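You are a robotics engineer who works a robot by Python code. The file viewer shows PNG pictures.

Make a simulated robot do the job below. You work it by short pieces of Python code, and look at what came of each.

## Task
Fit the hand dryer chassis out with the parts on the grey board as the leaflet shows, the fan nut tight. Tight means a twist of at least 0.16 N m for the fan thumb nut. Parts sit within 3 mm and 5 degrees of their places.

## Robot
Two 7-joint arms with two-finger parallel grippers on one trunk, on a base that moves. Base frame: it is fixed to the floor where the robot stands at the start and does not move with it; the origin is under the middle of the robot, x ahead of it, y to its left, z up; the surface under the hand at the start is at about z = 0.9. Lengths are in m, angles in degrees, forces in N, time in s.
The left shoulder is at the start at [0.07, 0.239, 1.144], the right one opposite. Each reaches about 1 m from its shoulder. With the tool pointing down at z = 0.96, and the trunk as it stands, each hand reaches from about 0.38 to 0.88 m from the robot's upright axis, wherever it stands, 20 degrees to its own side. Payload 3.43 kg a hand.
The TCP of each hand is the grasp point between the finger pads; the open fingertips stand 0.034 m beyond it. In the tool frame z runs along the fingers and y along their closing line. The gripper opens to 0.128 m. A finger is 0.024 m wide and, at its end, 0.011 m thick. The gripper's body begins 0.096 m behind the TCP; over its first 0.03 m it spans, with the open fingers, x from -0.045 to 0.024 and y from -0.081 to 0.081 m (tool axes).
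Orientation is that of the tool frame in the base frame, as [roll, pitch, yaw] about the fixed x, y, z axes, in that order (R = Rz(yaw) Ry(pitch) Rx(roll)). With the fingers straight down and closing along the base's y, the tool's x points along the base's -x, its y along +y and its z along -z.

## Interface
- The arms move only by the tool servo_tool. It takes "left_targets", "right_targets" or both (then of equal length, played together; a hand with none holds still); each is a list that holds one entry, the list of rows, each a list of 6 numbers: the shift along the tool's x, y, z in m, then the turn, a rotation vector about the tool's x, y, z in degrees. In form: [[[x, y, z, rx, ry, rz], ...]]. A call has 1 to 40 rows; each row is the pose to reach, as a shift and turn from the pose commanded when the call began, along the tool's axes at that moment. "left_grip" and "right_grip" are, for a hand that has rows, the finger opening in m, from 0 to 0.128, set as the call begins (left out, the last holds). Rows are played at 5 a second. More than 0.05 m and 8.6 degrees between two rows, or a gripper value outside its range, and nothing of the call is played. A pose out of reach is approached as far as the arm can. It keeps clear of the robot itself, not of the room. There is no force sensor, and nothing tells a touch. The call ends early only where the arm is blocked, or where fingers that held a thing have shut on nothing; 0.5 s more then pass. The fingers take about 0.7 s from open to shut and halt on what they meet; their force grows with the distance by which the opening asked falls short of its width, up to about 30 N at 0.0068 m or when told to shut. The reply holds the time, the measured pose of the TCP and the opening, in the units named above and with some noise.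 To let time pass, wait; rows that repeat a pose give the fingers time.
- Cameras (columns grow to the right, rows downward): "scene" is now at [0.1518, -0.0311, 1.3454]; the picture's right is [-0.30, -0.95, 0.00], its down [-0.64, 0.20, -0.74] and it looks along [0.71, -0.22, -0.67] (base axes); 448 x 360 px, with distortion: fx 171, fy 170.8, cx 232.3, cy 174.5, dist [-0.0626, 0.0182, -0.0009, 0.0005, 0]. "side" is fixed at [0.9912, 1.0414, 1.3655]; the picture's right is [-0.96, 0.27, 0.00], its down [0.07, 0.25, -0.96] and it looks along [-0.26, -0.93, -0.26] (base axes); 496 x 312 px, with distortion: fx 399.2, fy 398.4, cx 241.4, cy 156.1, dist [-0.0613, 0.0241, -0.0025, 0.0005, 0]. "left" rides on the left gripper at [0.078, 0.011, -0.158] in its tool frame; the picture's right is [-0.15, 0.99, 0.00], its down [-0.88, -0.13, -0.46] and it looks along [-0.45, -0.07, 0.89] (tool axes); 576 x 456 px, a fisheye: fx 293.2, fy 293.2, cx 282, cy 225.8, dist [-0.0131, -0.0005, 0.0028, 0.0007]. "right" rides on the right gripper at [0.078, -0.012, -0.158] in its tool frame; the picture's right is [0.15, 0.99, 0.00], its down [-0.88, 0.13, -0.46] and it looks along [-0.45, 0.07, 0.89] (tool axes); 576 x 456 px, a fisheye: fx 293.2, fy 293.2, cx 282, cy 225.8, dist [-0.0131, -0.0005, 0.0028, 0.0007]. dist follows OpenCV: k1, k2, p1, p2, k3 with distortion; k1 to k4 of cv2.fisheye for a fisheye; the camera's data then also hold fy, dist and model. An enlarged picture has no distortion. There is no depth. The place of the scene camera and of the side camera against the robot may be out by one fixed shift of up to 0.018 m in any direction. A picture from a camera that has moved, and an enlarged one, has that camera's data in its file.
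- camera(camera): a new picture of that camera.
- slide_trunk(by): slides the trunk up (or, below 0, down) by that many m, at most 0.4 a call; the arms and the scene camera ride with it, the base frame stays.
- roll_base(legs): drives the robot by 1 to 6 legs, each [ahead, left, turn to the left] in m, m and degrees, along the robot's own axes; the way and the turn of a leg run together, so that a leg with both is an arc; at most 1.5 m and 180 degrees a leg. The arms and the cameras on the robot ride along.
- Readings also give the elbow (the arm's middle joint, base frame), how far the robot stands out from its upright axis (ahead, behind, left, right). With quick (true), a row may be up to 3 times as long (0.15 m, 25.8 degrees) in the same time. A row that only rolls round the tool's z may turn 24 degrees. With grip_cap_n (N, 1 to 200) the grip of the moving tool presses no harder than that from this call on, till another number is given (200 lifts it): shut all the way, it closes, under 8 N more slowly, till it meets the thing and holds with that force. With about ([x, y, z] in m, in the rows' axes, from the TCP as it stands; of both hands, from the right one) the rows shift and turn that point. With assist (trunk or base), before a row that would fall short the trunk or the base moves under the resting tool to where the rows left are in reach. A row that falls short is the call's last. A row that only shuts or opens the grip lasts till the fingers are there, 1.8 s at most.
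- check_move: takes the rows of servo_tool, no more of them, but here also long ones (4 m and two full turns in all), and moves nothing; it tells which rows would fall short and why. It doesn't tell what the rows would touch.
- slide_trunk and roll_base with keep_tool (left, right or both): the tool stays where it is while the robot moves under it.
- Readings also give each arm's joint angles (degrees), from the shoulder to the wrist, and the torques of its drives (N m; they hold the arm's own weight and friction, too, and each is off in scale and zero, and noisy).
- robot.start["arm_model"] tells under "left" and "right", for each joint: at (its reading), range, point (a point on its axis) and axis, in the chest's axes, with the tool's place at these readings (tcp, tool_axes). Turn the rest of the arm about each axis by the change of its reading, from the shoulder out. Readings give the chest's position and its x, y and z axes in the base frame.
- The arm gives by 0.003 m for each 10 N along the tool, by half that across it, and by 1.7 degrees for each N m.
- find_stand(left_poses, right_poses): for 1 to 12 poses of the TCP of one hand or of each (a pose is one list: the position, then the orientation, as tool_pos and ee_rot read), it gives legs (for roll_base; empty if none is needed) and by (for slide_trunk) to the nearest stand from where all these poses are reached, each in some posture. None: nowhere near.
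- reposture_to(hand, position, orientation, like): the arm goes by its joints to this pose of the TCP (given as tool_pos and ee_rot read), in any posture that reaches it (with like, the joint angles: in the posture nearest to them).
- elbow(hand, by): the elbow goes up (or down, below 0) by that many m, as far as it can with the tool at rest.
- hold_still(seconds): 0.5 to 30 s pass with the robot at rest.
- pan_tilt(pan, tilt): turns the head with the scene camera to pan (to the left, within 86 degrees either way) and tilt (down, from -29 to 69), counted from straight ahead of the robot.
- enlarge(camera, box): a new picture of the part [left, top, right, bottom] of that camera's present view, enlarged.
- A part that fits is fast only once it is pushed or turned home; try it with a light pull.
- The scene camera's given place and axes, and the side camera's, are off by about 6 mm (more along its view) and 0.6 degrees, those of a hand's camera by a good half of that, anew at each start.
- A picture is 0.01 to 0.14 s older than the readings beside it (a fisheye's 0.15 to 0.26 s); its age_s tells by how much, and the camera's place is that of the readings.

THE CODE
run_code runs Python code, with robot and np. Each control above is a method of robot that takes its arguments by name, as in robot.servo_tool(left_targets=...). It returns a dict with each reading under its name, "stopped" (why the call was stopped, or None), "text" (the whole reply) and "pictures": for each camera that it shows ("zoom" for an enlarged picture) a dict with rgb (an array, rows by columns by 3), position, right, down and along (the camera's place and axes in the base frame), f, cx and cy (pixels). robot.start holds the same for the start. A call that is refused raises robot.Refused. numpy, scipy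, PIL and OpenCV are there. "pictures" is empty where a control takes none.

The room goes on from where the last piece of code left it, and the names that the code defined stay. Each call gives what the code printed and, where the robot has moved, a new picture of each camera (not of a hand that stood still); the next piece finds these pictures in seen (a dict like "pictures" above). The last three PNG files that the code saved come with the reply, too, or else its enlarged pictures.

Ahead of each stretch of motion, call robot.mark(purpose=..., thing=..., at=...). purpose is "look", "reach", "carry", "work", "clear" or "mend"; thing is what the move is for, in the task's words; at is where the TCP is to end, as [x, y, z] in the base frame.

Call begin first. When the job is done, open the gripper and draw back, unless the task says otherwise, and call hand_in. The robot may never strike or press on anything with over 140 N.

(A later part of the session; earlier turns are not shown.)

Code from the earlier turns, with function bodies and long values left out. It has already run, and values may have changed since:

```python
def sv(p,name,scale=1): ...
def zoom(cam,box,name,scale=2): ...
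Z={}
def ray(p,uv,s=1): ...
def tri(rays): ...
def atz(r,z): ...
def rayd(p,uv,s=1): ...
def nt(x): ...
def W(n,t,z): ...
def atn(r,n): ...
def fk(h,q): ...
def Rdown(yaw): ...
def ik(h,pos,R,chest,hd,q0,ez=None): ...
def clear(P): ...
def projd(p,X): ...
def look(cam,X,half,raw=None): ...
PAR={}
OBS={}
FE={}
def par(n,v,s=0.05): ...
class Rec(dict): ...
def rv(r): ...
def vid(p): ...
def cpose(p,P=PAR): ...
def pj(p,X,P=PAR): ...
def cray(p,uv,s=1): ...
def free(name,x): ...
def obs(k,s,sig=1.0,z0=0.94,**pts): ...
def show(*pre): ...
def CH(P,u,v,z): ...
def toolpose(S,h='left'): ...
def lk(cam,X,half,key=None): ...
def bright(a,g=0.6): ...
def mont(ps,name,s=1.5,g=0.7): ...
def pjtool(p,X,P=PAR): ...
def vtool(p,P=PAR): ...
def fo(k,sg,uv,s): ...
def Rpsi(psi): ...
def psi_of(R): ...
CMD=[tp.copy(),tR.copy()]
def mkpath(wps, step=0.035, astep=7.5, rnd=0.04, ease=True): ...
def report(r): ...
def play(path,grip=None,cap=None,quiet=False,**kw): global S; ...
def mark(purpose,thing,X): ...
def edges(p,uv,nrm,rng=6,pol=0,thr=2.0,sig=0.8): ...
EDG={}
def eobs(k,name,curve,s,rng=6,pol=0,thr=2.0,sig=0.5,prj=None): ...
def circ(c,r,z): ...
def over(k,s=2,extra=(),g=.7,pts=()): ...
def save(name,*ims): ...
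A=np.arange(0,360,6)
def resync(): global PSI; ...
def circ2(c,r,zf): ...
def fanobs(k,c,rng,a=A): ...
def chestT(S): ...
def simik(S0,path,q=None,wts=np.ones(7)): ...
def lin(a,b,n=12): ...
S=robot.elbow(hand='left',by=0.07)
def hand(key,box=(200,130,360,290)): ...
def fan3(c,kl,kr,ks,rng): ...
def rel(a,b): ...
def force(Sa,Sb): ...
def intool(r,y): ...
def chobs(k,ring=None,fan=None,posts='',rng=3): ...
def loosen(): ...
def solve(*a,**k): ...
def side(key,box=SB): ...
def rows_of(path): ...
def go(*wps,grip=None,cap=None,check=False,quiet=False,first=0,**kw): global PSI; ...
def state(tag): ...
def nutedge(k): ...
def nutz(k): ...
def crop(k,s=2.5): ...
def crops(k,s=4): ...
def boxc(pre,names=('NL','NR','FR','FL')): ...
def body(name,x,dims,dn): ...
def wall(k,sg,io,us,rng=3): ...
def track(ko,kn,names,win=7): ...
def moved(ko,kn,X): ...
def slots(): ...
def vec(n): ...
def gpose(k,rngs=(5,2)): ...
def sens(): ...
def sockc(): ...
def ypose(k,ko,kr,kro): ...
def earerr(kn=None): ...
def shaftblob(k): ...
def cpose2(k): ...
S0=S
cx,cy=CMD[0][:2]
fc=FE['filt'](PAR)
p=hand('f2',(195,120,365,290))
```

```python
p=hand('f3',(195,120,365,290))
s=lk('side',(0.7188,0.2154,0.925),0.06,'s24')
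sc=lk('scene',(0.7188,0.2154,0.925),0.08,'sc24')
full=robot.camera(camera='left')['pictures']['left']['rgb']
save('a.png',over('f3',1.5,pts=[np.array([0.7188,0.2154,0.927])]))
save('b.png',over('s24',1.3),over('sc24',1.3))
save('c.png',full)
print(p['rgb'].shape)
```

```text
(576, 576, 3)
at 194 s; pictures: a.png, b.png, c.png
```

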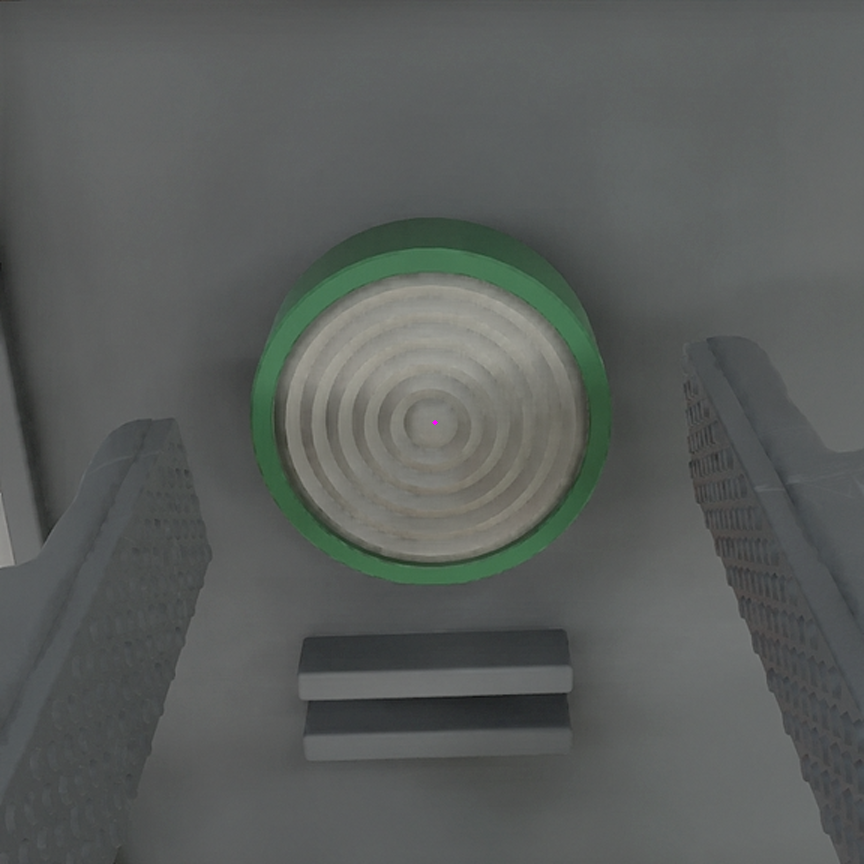

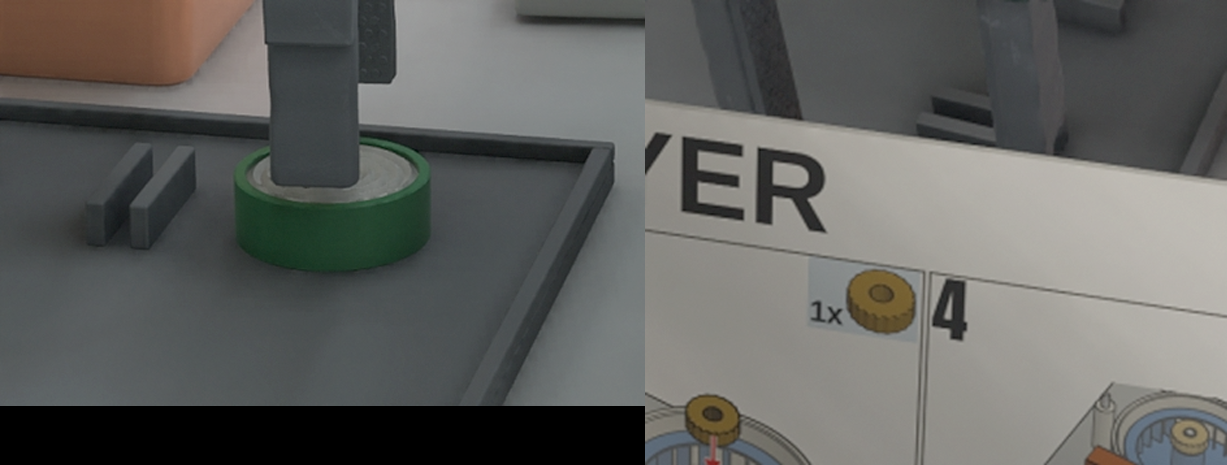

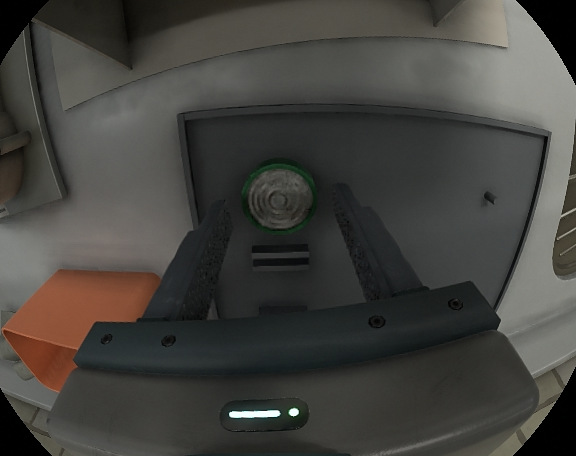

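```python
print([k for k in PAR if k.startswith('filt')])
obs('f3',1.5,filt=(431,424))
PAR['fl.ro']=0.0285
for k,a1,a0 in (('f3',A,np.arange(130,231,6)),('s24',np.r_[np.arange(20,140,6)],np.arange(10,140,6))):
    eobs(k,'flo',circ('filt','fl.ro','fl.zt'),a1,6)
    eobs(k,'flb',circ('filt','fl.ro','fl.z0'),a0,6)
solve(6); show('fl'); show('filt')
save('a.png',over('f3',1.5)); save('b.png',over('s24',2))
print(vtool(Z['f3']))
```

```text
['filt.n', 'filt.t', 'filt.z']
fl.ro=29.01(0.11)  fl.ri=25.00(3.00)  fl.zt=928.08(0.62)  fl.z0=908.40(0.61)
filt.n=718.87(0.27)  filt.t=215.32(0.27)  filt.z=927.01(0.64)
(array([0.7179, 0.2169, 0.9761]), array([[-1.    ,  0.0031, -0.0015],
       [ 0.0031,  1.    , -0.0028],
       [ 0.0014, -0.0028, -1.    ]]))
at 194 s; pictures: a.png, b.png
```

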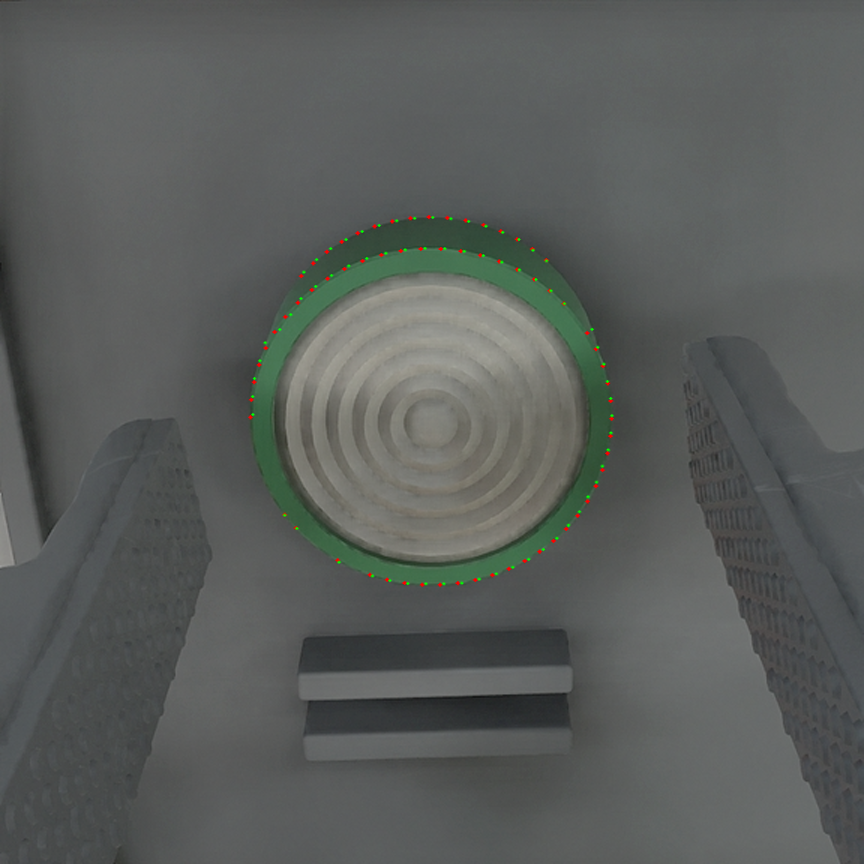

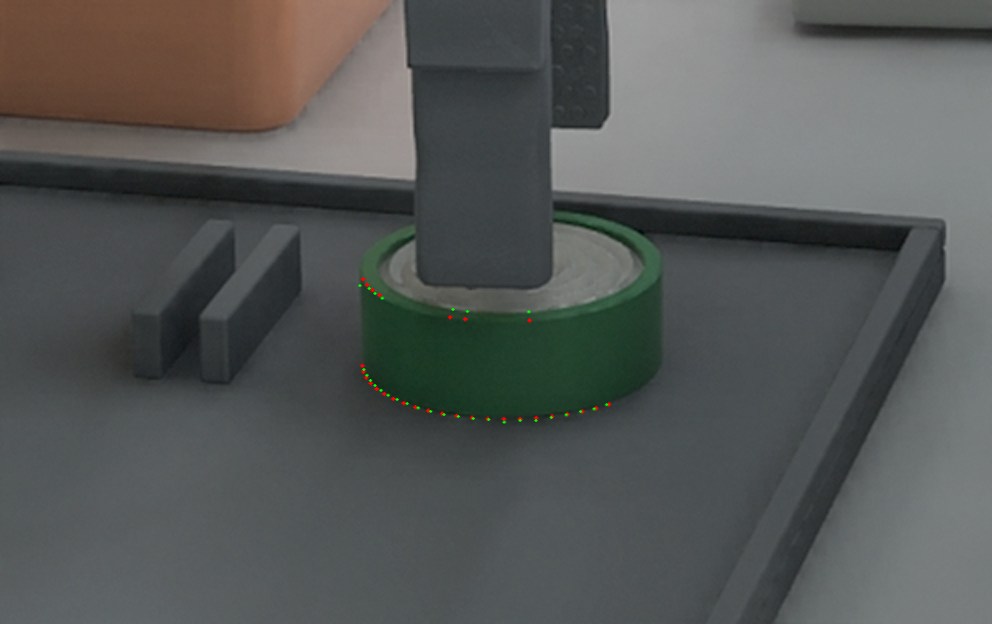

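```python
mark('reach','filter cap',(0.7188,0.2153,0.9475))
go((0.7187,0.2132,0.947,0),grip=0.068)
p=hand('f4',(195,140,365,310)); s=lk('side',(0.7188,0.2154,0.925),0.06,'s25')
eobs('f4','flo',circ('filt','fl.ro','fl.zt'),np.r_[np.arange(-50,51,6),np.arange(125,236,6)],8)
eobs('f4','flb',circ('filt','fl.ro','fl.z0'),np.arange(130,231,6),8)
solve(4); print(vtool(Z['f4']))
save('a.png',over('f4',1.5)); save('b.png',over('s25',2))
```

```text
t=195.2 stopped None | pos [0.7185 0.2148 0.9468] psi -0.3 tilt [-0.2 -0.2] | cmd [0.7187 0.2132 0.947 ] | grip 0.0681
   q [84.0, 65.2, -119.1, 100.3, 80.3, -56.5, 62.5] tau [16.65, 2.17, 7.03, 0.03, -0.12, 0.16, 0.02] elbow [0.56  0.448 1.372] chest z 1.4114
(array([0.7185, 0.2152, 0.9467]), array([[-1.    ,  0.0039, -0.0027],
       [ 0.0039,  1.    , -0.0038],
       [ 0.0027, -0.0039, -1.    ]]))
at 195 s; pictures: scene, left, side, a.png, b.png
```

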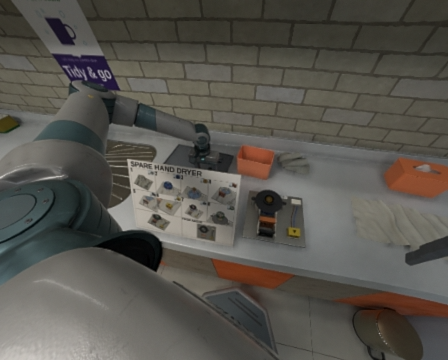

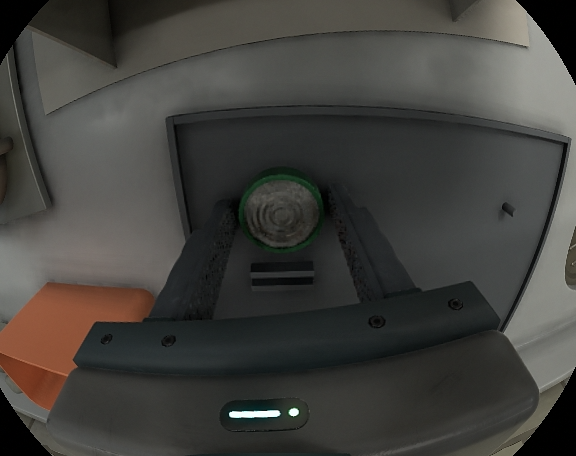

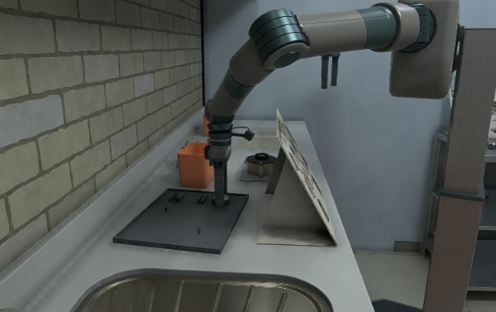

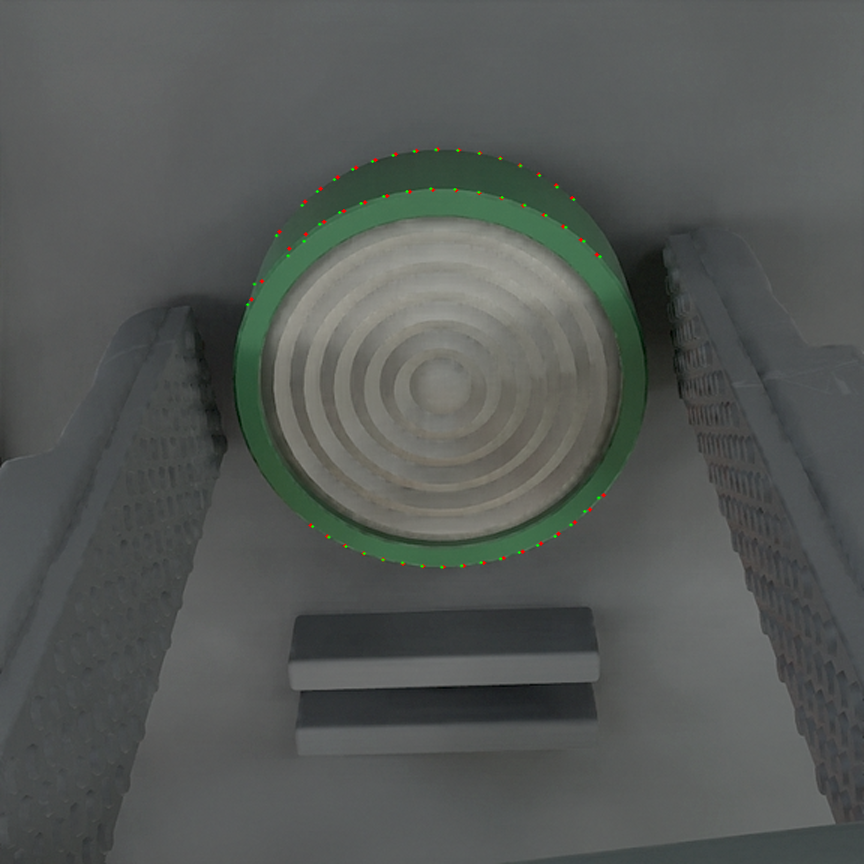

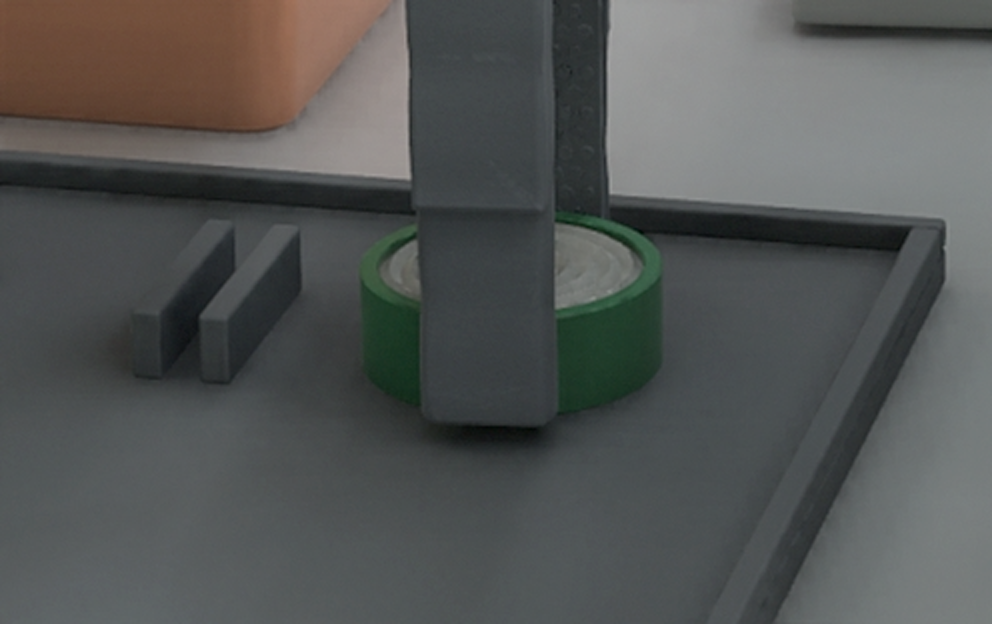

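```python
print({n:FE[n](PAR) for n in ('pinL','pinR','shaft')})
play([(CMD[0].copy(),CMD[1].copy())],0.0,None,False)
p=hand('f5',(195,140,365,310)); s=lk('side',(0.7188,0.2154,0.925),0.06,'s26')
save('a.png',over('f5',1.5,extra=[circ('filt','fl.ro','fl.zt')(PAR,A)])); save('b.png',over('s26',2))
```

```text
{'pinL': array([ 0.6096, -0.0251,  0.9703]), 'pinR': array([ 0.6097, -0.1572,  0.9703]), 'shaft': array([ 0.6097, -0.0911,  0.9741])}
t=196.5 stopped None | pos [0.7189 0.2158 0.9471] psi -0.3 tilt [-0.1 -0.1] | cmd [0.7187 0.2132 0.947 ] | grip 0.0568
   q [83.9, 65.2, -119.0, 100.3, 80.0, -56.5, 62.6] tau [17.53, 2.38, 6.65, -0.15, -0.04, 0.08, 0.0] elbow [0.56  0.448 1.372] chest z 1.4114
at 197 s; pictures: scene, left, side, a.png, b.png
```

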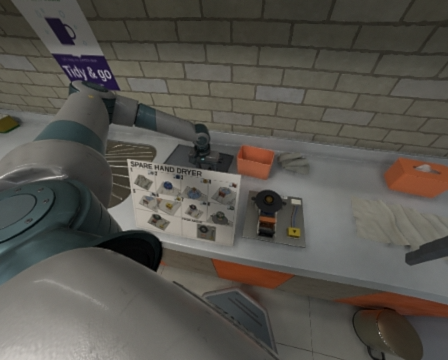

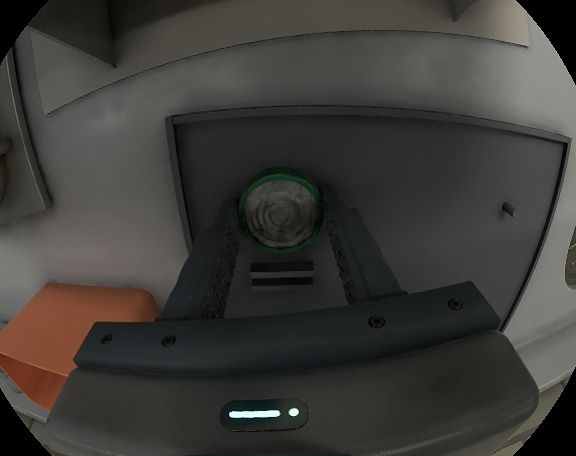

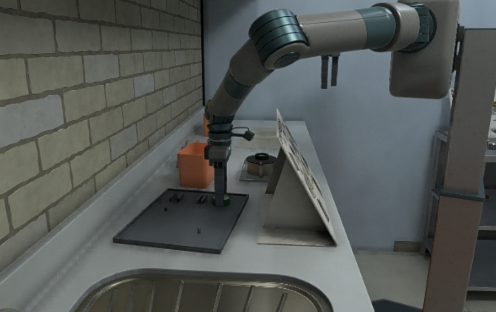

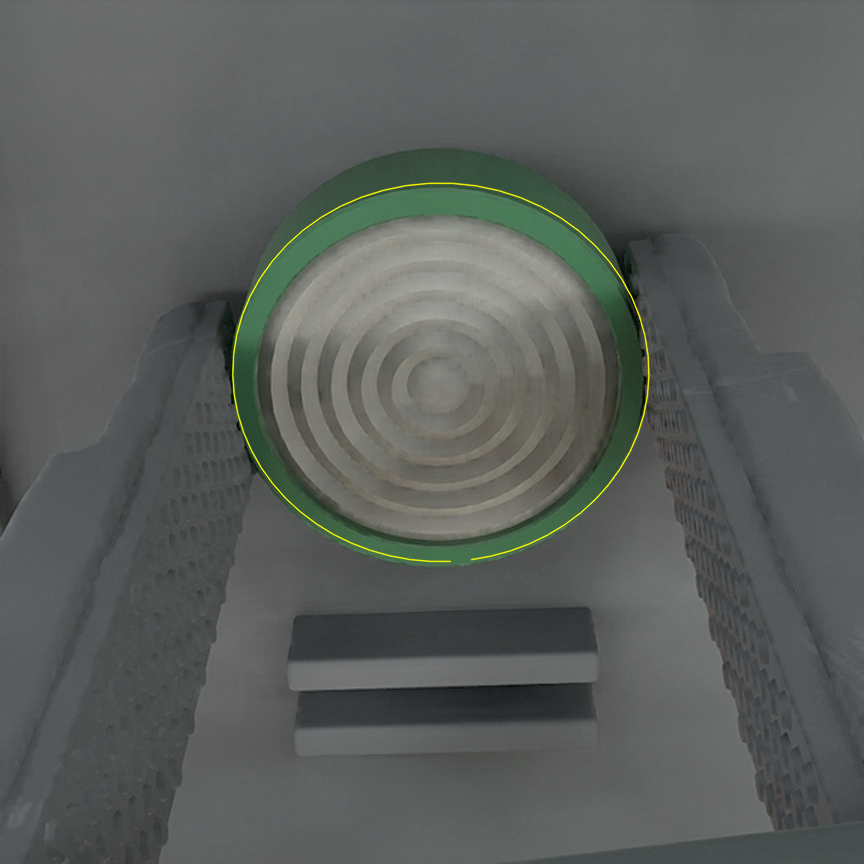

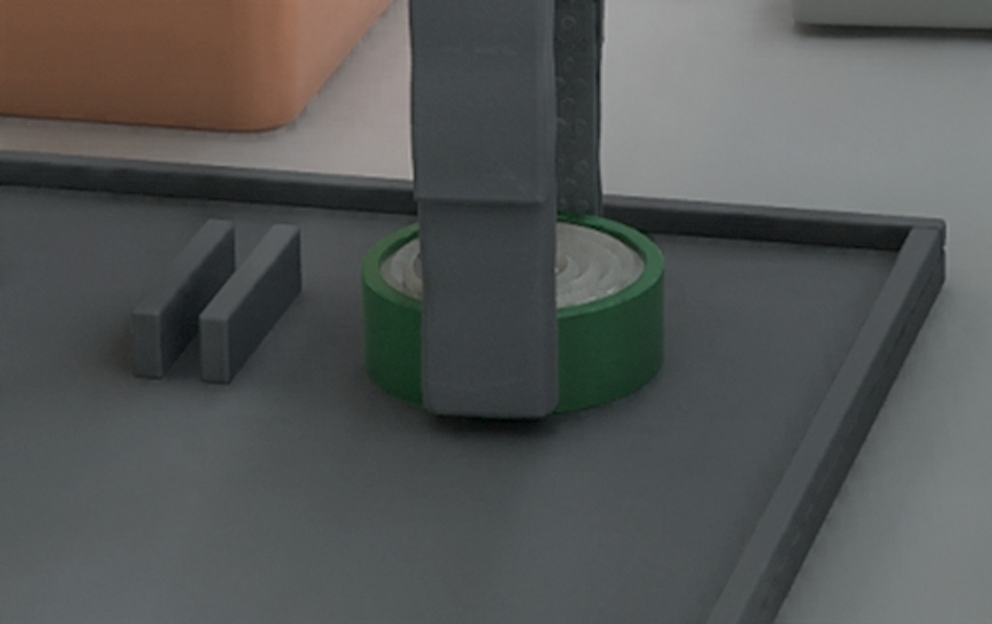

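```python
mark('carry','filter cap',(0.6097,-0.0912,1.003))
go((0.7187,0.2132,1.04,0),(0.68,-0.04,1.075,0),(0.6088,-0.0922,1.065,0),(0.6088,-0.0922,1.027,0),step=0.03)
S0=S
p=hand('f6',(170,100,390,320)); hand('f6L',(325,135,415,235)); hand('f6R',(150,160,240,260)); hand('f6w',(170,0,350,150))
s=lk('side',(0.6097,-0.0912,0.985),0.06,'s27'); r=lk('right',(0.6097,-0.0912,0.985),0.08,'r27'); sc=lk('scene',(0.6097,-0.0912,0.985),0.09,'sc27')
save('a.png',over('f6',1.5,g=.5)); save('b.png',over('s27',2,g=.6)); save('c.png',over('r27',1.3,g=.6),over('sc27',1.3,g=.6))
```

```text
t=201.0 stopped None | pos [ 0.6095 -0.0917  1.0269] psi -0.3 tilt [-0.1 -0.1] | cmd [ 0.6088 -0.0922  1.027 ] | grip 0.0568
   q [89.0, 32.5, -112.7, 110.3, 80.4, -68.4, 103.7] tau [24.12, 1.03, 7.53, 0.51, -0.08, 0.06, -0.16] elbow [0.648 0.224 1.392] chest z 1.4114
at 201 s; pictures: scene, left, side, a.png, b.png, c.png
```

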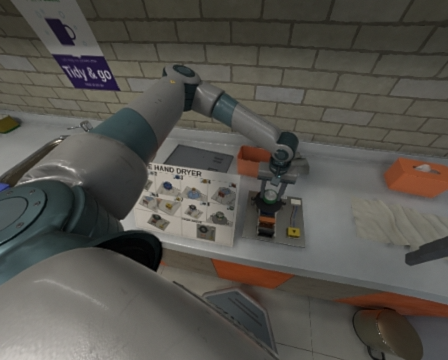

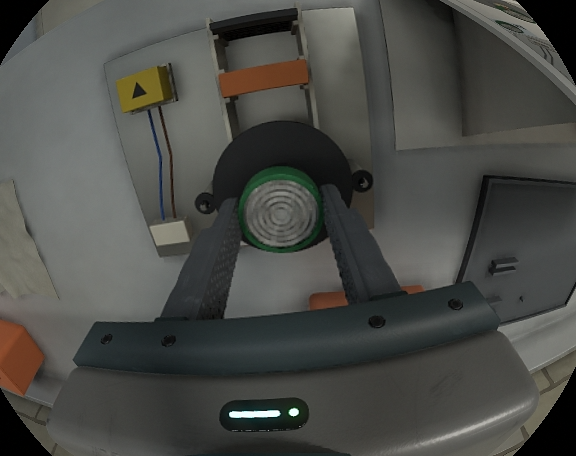

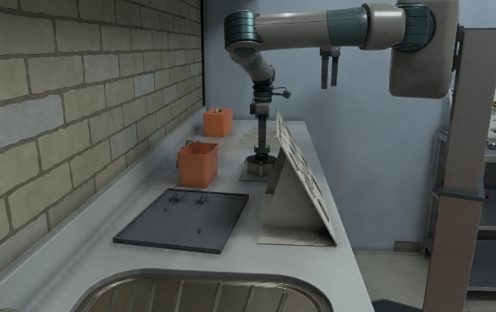

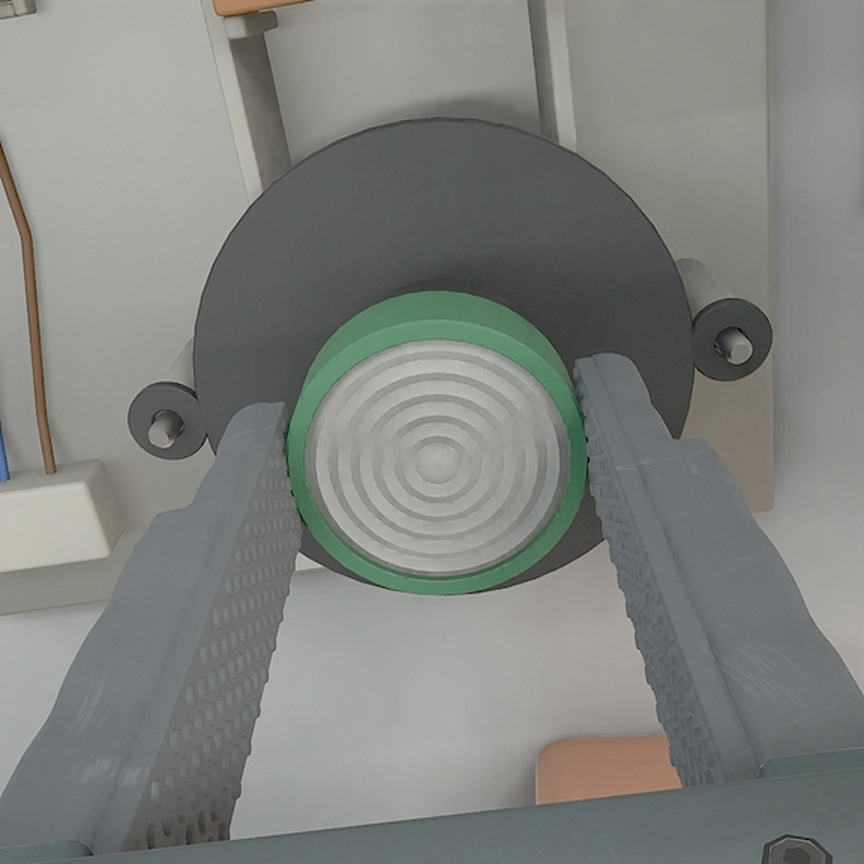

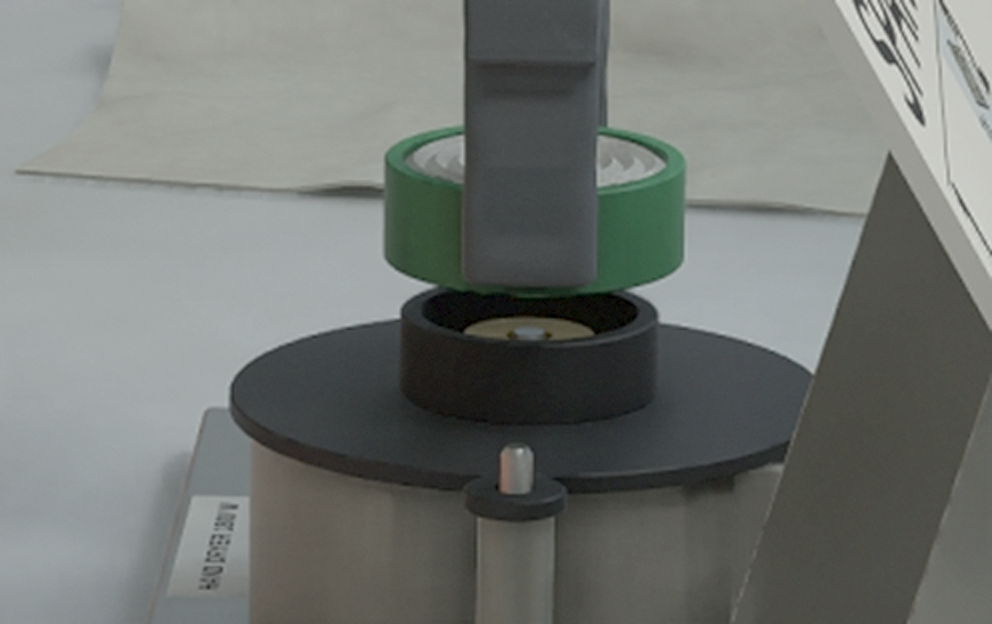

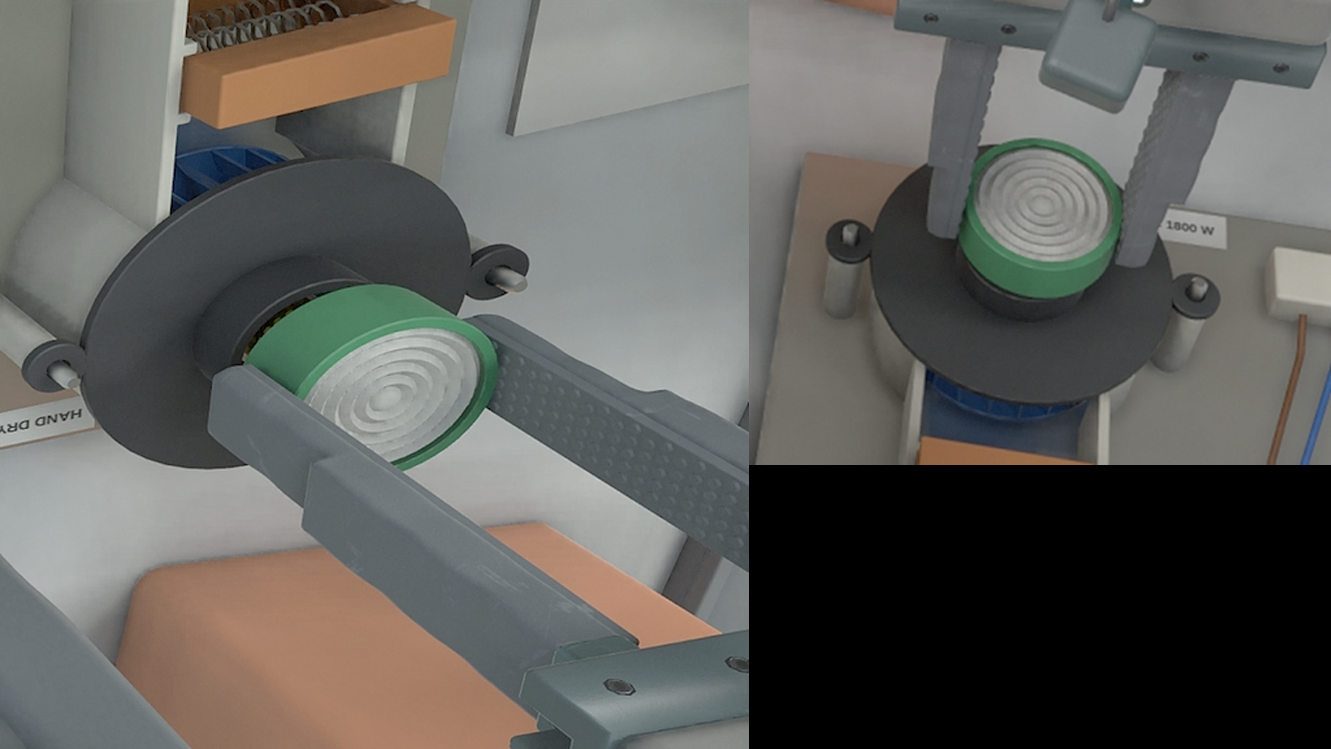

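```python
free('cl',(0.6096,-0.0912,0.978)); par('cl.r',0.025,0.002); par('cl.zd',0.9615,0.003); par('cl.rd',0.058,0.004)
free('fh',(0.6088,-0.0912,1.008)); par('fh.z0',0.988,0.005)
fo=circ('fh','fl.ro','fh.z'); fb=circ('fh','fl.ro','fh.z0'); ct=circ('cl','cl.r','cl.z'); cb=circ('cl','cl.r','cl.zd'); dk=circ('cl','cl.rd','cl.zd')
ex=[c(PAR,np.arange(0,361,6)) for c in (fo,fb,ct,cb,dk)]
pts=[c(PAR,np.array([a]))[0] for c in (fo,dk) for a in (180.,90.)]
save('a.png',over('f6',1.5,g=.5,extra=ex,pts=pts)); save('b.png',over('s27',2,g=.6,extra=ex,pts=pts)); save('c.png',over('r27',1.3,g=.6,extra=ex,pts=pts),over('sc27',2,g=.6,extra=ex,pts=pts))
```

```text
at 201 s; pictures: a.png, b.png, c.png
```

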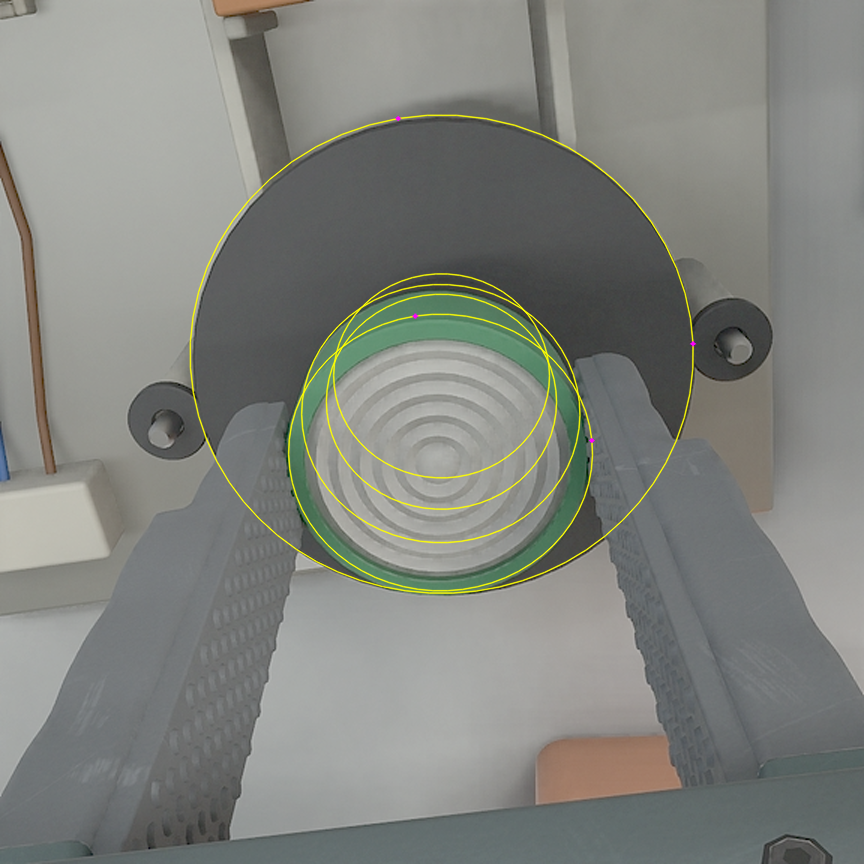

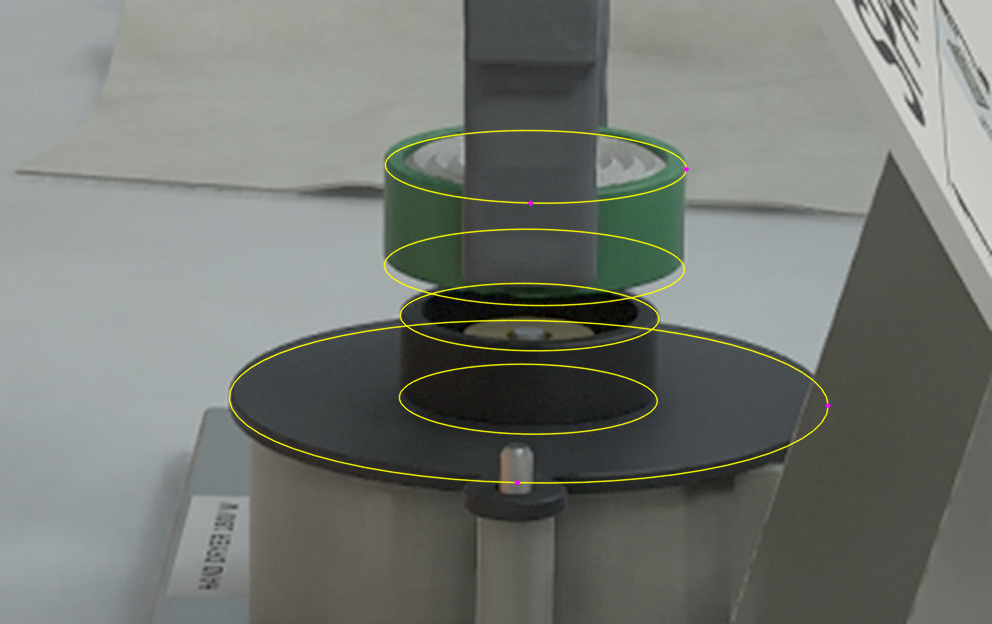

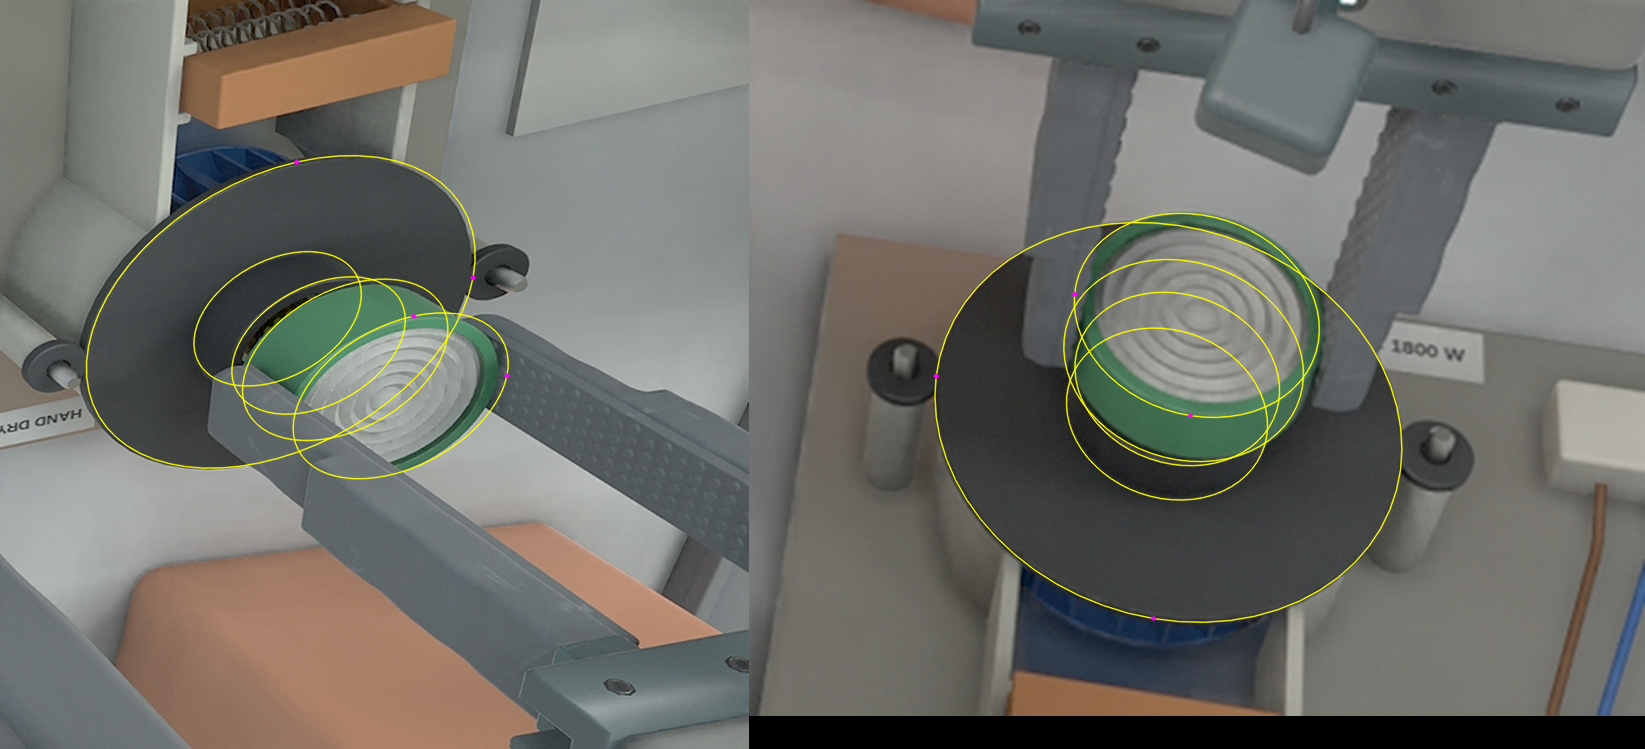

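```python
par('cl.zb',0.959,0.003); db=circ('cl','cl.rd','cl.zb')
ar=lambda a,b,s=5:np.arange(a,b+1,s)
def vert(c,r,z0,z1,k,sg):
    def f(P,s):
        o,_=cpose(Z[k],P); C=np.array([P[c+'.n'],P[c+'.t']]); d=o[:2]-C; D=np.linalg.norm(d); a=np.arctan2(d[1],d[0])+sg*np.arccos(P[r]/D)
        return np.stack([C[0]+P[r]*np.cos(a)+0*s,C[1]+P[r]*np.sin(a)+0*s,P[z0]+(P[z1]-P[z0])*s],1)
    return f
PAR['fh.t']=-0.092;PAR['fh.n']=0.6091;PAR['cl.zd']=0.9625;PAR['cl.z']=0.9785;PAR['cl.rd']=0.0575
def fitall(rg):
    eobs('f6','fo',fo,np.r_[ar(-50,50),ar(130,230)],rg); eobs('f6','fb',fb,ar(130,230),rg)
    eobs('f6','db',db,np.r_[ar(110,250)],rg); eobs('f6','dk',dk,np.r_[ar(-40,-25),ar(15,30)],rg)
    eobs('r27','fo',fo,np.r_[ar(30,60),ar(110,230)],rg+2); eobs('r27','fb',fb,ar(150,235),rg+2)
    eobs('r27','db',db,np.r_[ar(190,255),ar(280,300)],rg); eobs('r27','dk',dk,np.r_[ar(105,140),ar(315,345)],rg)
    eobs('sc27','fo',fo,ar(-45,45),rg); eobs('sc27','fb',fb,ar(125,235),rg); eobs('sc27','db',db,ar(110,250),rg); eobs('sc27','dk',dk,np.r_[ar(50,80)],rg)
    for sg in (-1,1):
        eobs('s27',f'fv{sg}',vert('fh','fl.ro','fh.z0','fh.z','s27',sg),np.linspace(.2,.85,8),rg)
        eobs('s27',f'cv{sg}',vert('cl','cl.r','cl.zd','cl.z','s27',sg),np.linspace(.2,.85,8),rg,thr=1)
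    eobs('s27','fb',fb,np.r_[ar(0,45),ar(120,175)],rg); eobs('s27','fo',fo,np.r_[ar(190,235),ar(305,350)],rg)
    eobs('s27','cb',cb,ar(20,160),rg+2,thr=1); eobs('s27','db',db,np.r_[ar(10,75),ar(105,130)],rg);eobs('s27','dk',dk,np.r_[ar(200,235),ar(300,350)],rg)
fitall(6); solve(4); fitall(3); solve(4)
show('fh');show('cl');rel('fh','cl');print(vtool(Z['f6']))
save('a.png',over('f6',1.5,g=.5)); save('b.png',over('s27',2,g=.6)); save('c.png',over('r27',1.3,g=.6),over('sc27',2,g=.6))
```

```text
no edge s27 cv1
fh.n=609.11(0.22)  fh.t=-92.39(0.64)  fh.z=1008.90(0.58)  fh.z0=989.60(0.58)
cl.n=609.67(0.24)  cl.t=-91.04(0.64)  cl.z=1000.45(98.88)  cl.r=24.95(0.14)  cl.zd=962.97(0.59)  cl.rd=57.62(0.09)  cl.zb=959.15(0.59)
n -0.56 (0.10) mm; t -1.35 (0.12) mm; 
(array([ 0.6095, -0.0923,  1.0266]), array([[-1.    ,  0.0043, -0.0011],
       [ 0.0043,  1.    , -0.0025],
       [ 0.0011, -0.0025, -1.    ]]))
at 201 s; pictures: a.png, b.png, c.png
```

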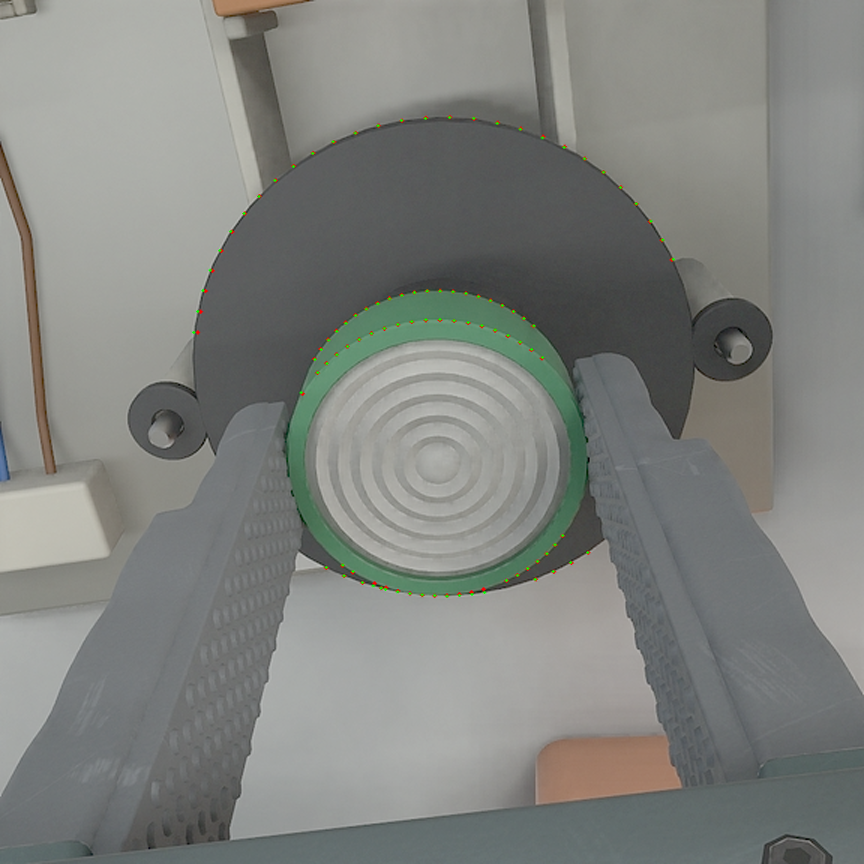

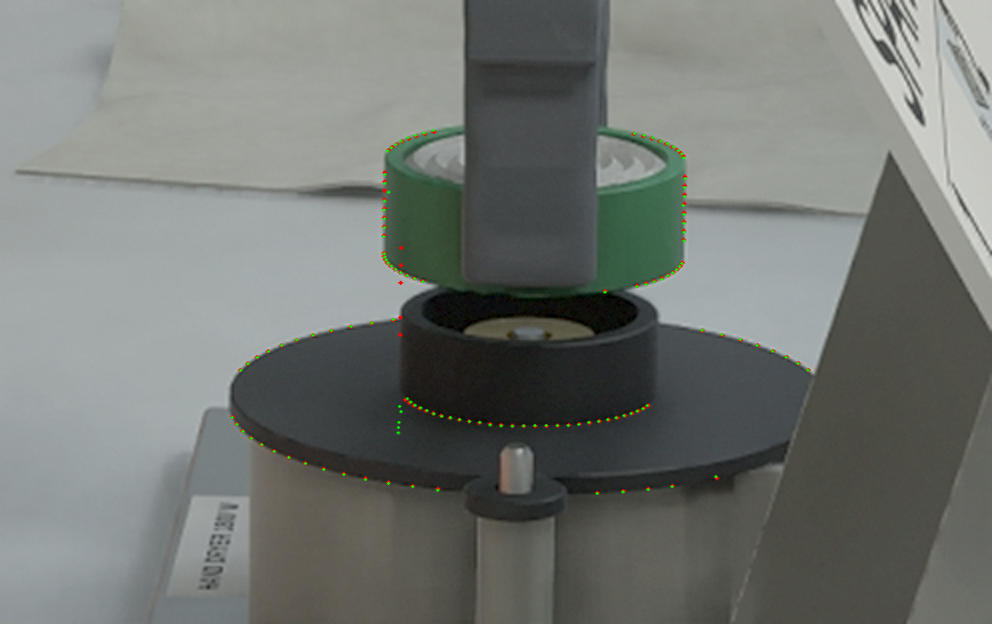

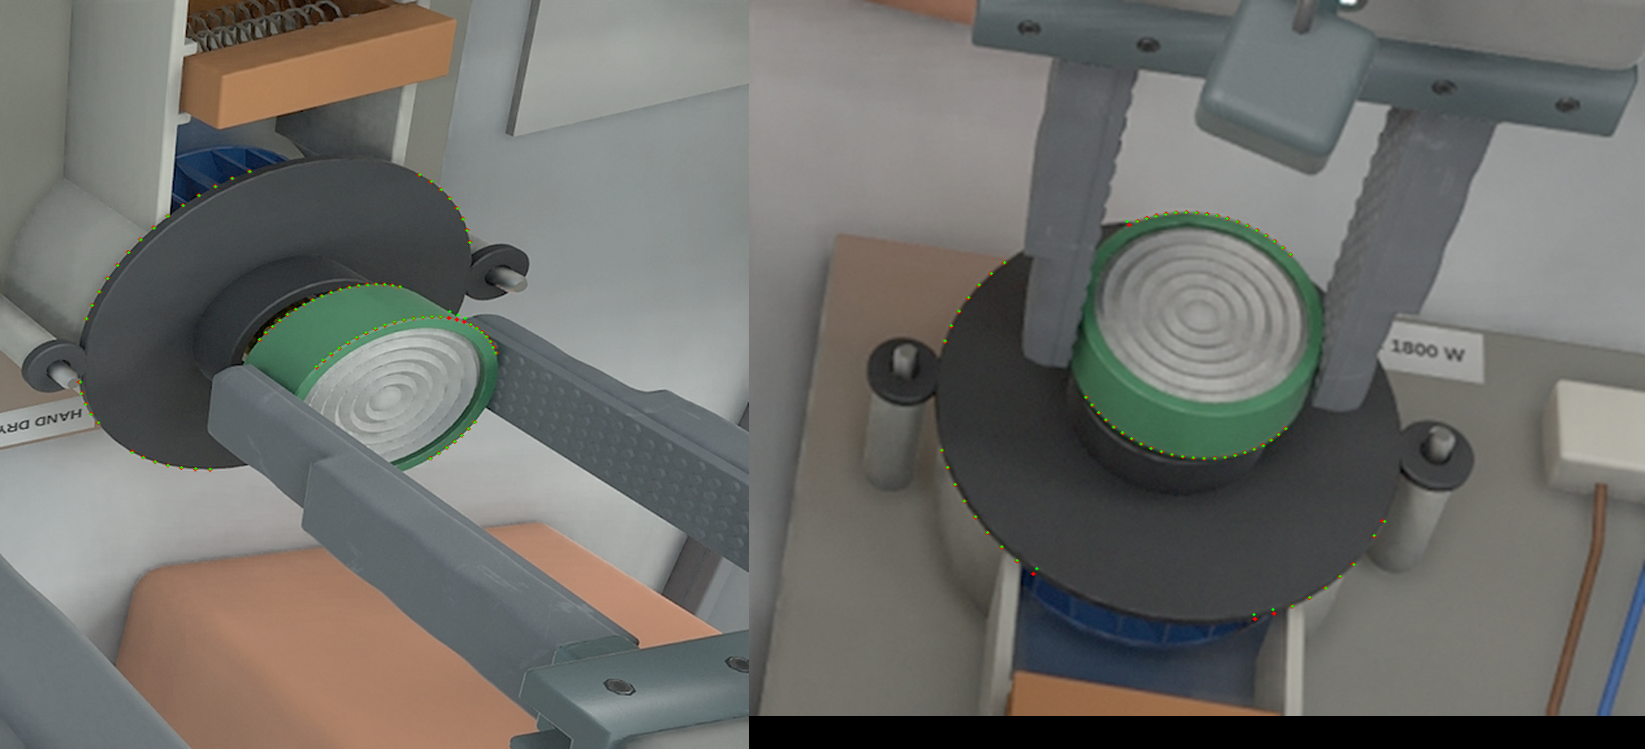

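```python
for k in (('s27','cv-1'),('s27','cv1')): OBS.pop(k,None);EDG.pop(k,None)
PAR['cl.z']=0.979
go((0.6095,-0.0910,1.018,0)); S0=S
def shot(i):
    hand(f'f{i}',(170,100,390,320)); lk('side',(0.6097,-0.0912,0.985),0.06,f'sF{i}'); lk('right',(0.6097,-0.0912,0.985),0.08,f'rF{i}'); lk('scene',(0.6097,-0.0912,0.985),0.09,f'scF{i}')
def fitf(i,X,rg=6):
    nm=f'fh{i}'; free(nm,X); par(nm+'.z0',X[2]-0.0193,0.005)
    fo=circ(nm,'fl.ro',nm+'.z'); fb=circ(nm,'fl.ro',nm+'.z0'); l,r,sc,s=f'f{i}',f'rF{i}',f'scF{i}',f'sF{i}'
    for rg in (rg,3):
        eobs(l,'fo',fo,np.r_[ar(-50,50),ar(130,230)],rg); eobs(l,'fb',fb,ar(130,230),rg)
        eobs(l,'db',db,np.r_[ar(110,250)],rg); eobs(l,'dk',dk,np.r_[ar(-35,-25),ar(15,30)],rg)
        eobs(r,'fo',fo,np.r_[ar(30,60),ar(110,230)],rg+2); eobs(r,'fb',fb,ar(150,235),rg+2)
        eobs(r,'db',db,np.r_[ar(190,255),ar(280,300)],rg); eobs(r,'dk',dk,np.r_[ar(105,140),ar(315,345)],rg)
        eobs(sc,'fo',fo,ar(-45,45),rg); eobs(sc,'fb',fb,ar(125,235),rg); eobs(sc,'db',db,ar(110,250),rg)
        for sg in (-1,1): eobs(s,f'fv{sg}',vert(nm,'fl.ro',nm+'.z0',nm+'.z',s,sg),np.linspace(.2,.85,8),rg)
        eobs(s,'fb',fb,np.r_[ar(0,45),ar(120,175)],rg); eobs(s,'fo',fo,np.r_[ar(190,235),ar(305,350)],rg)
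        eobs(s,'db',db,np.r_[ar(10,75),ar(105,130)],rg);eobs(s,'dk',dk,np.r_[ar(200,225),ar(310,350)],rg)
        solve(3)
    show(nm);rel(nm,'cl');print(vtool(Z[l]))
    save('a.png',over(l,1.5,g=.5)); save('b.png',over(s,2,g=.6)); save('c.png',over(r,1.3,g=.6),over(sc,2,g=.6))
shot(7); fitf(7,(0.6097,-0.0911,1.000))
```

```text
t=201.8 stopped None | pos [ 0.6093 -0.0909  1.017 ] psi -0.3 tilt [-0.1 -0.1] | cmd [ 0.6095 -0.091   1.018 ] | grip 0.0568
   q [88.0, 32.5, -113.0, 109.8, 79.5, -67.9, 103.5] tau [23.29, 1.04, 7.39, 0.85, -0.14, 0.14, 0.02] elbow [0.648 0.22  1.389] chest z 1.4114
fh7.n=610.12(0.22)  fh7.t=-90.51(0.47)  fh7.z=999.71(0.57)  fh7.z0=980.34(0.57)
n 0.40 (0.08) mm; t 0.62 (0.11) mm; 
(array([ 0.6104, -0.0905,  1.0178]), array([[-1.    ,  0.0046, -0.0001],
       [ 0.0046,  1.    , -0.0032],
       [ 0.    , -0.0032, -1.    ]]))
at 202 s; pictures: scene, left, side, a.png, b.png, c.png
```

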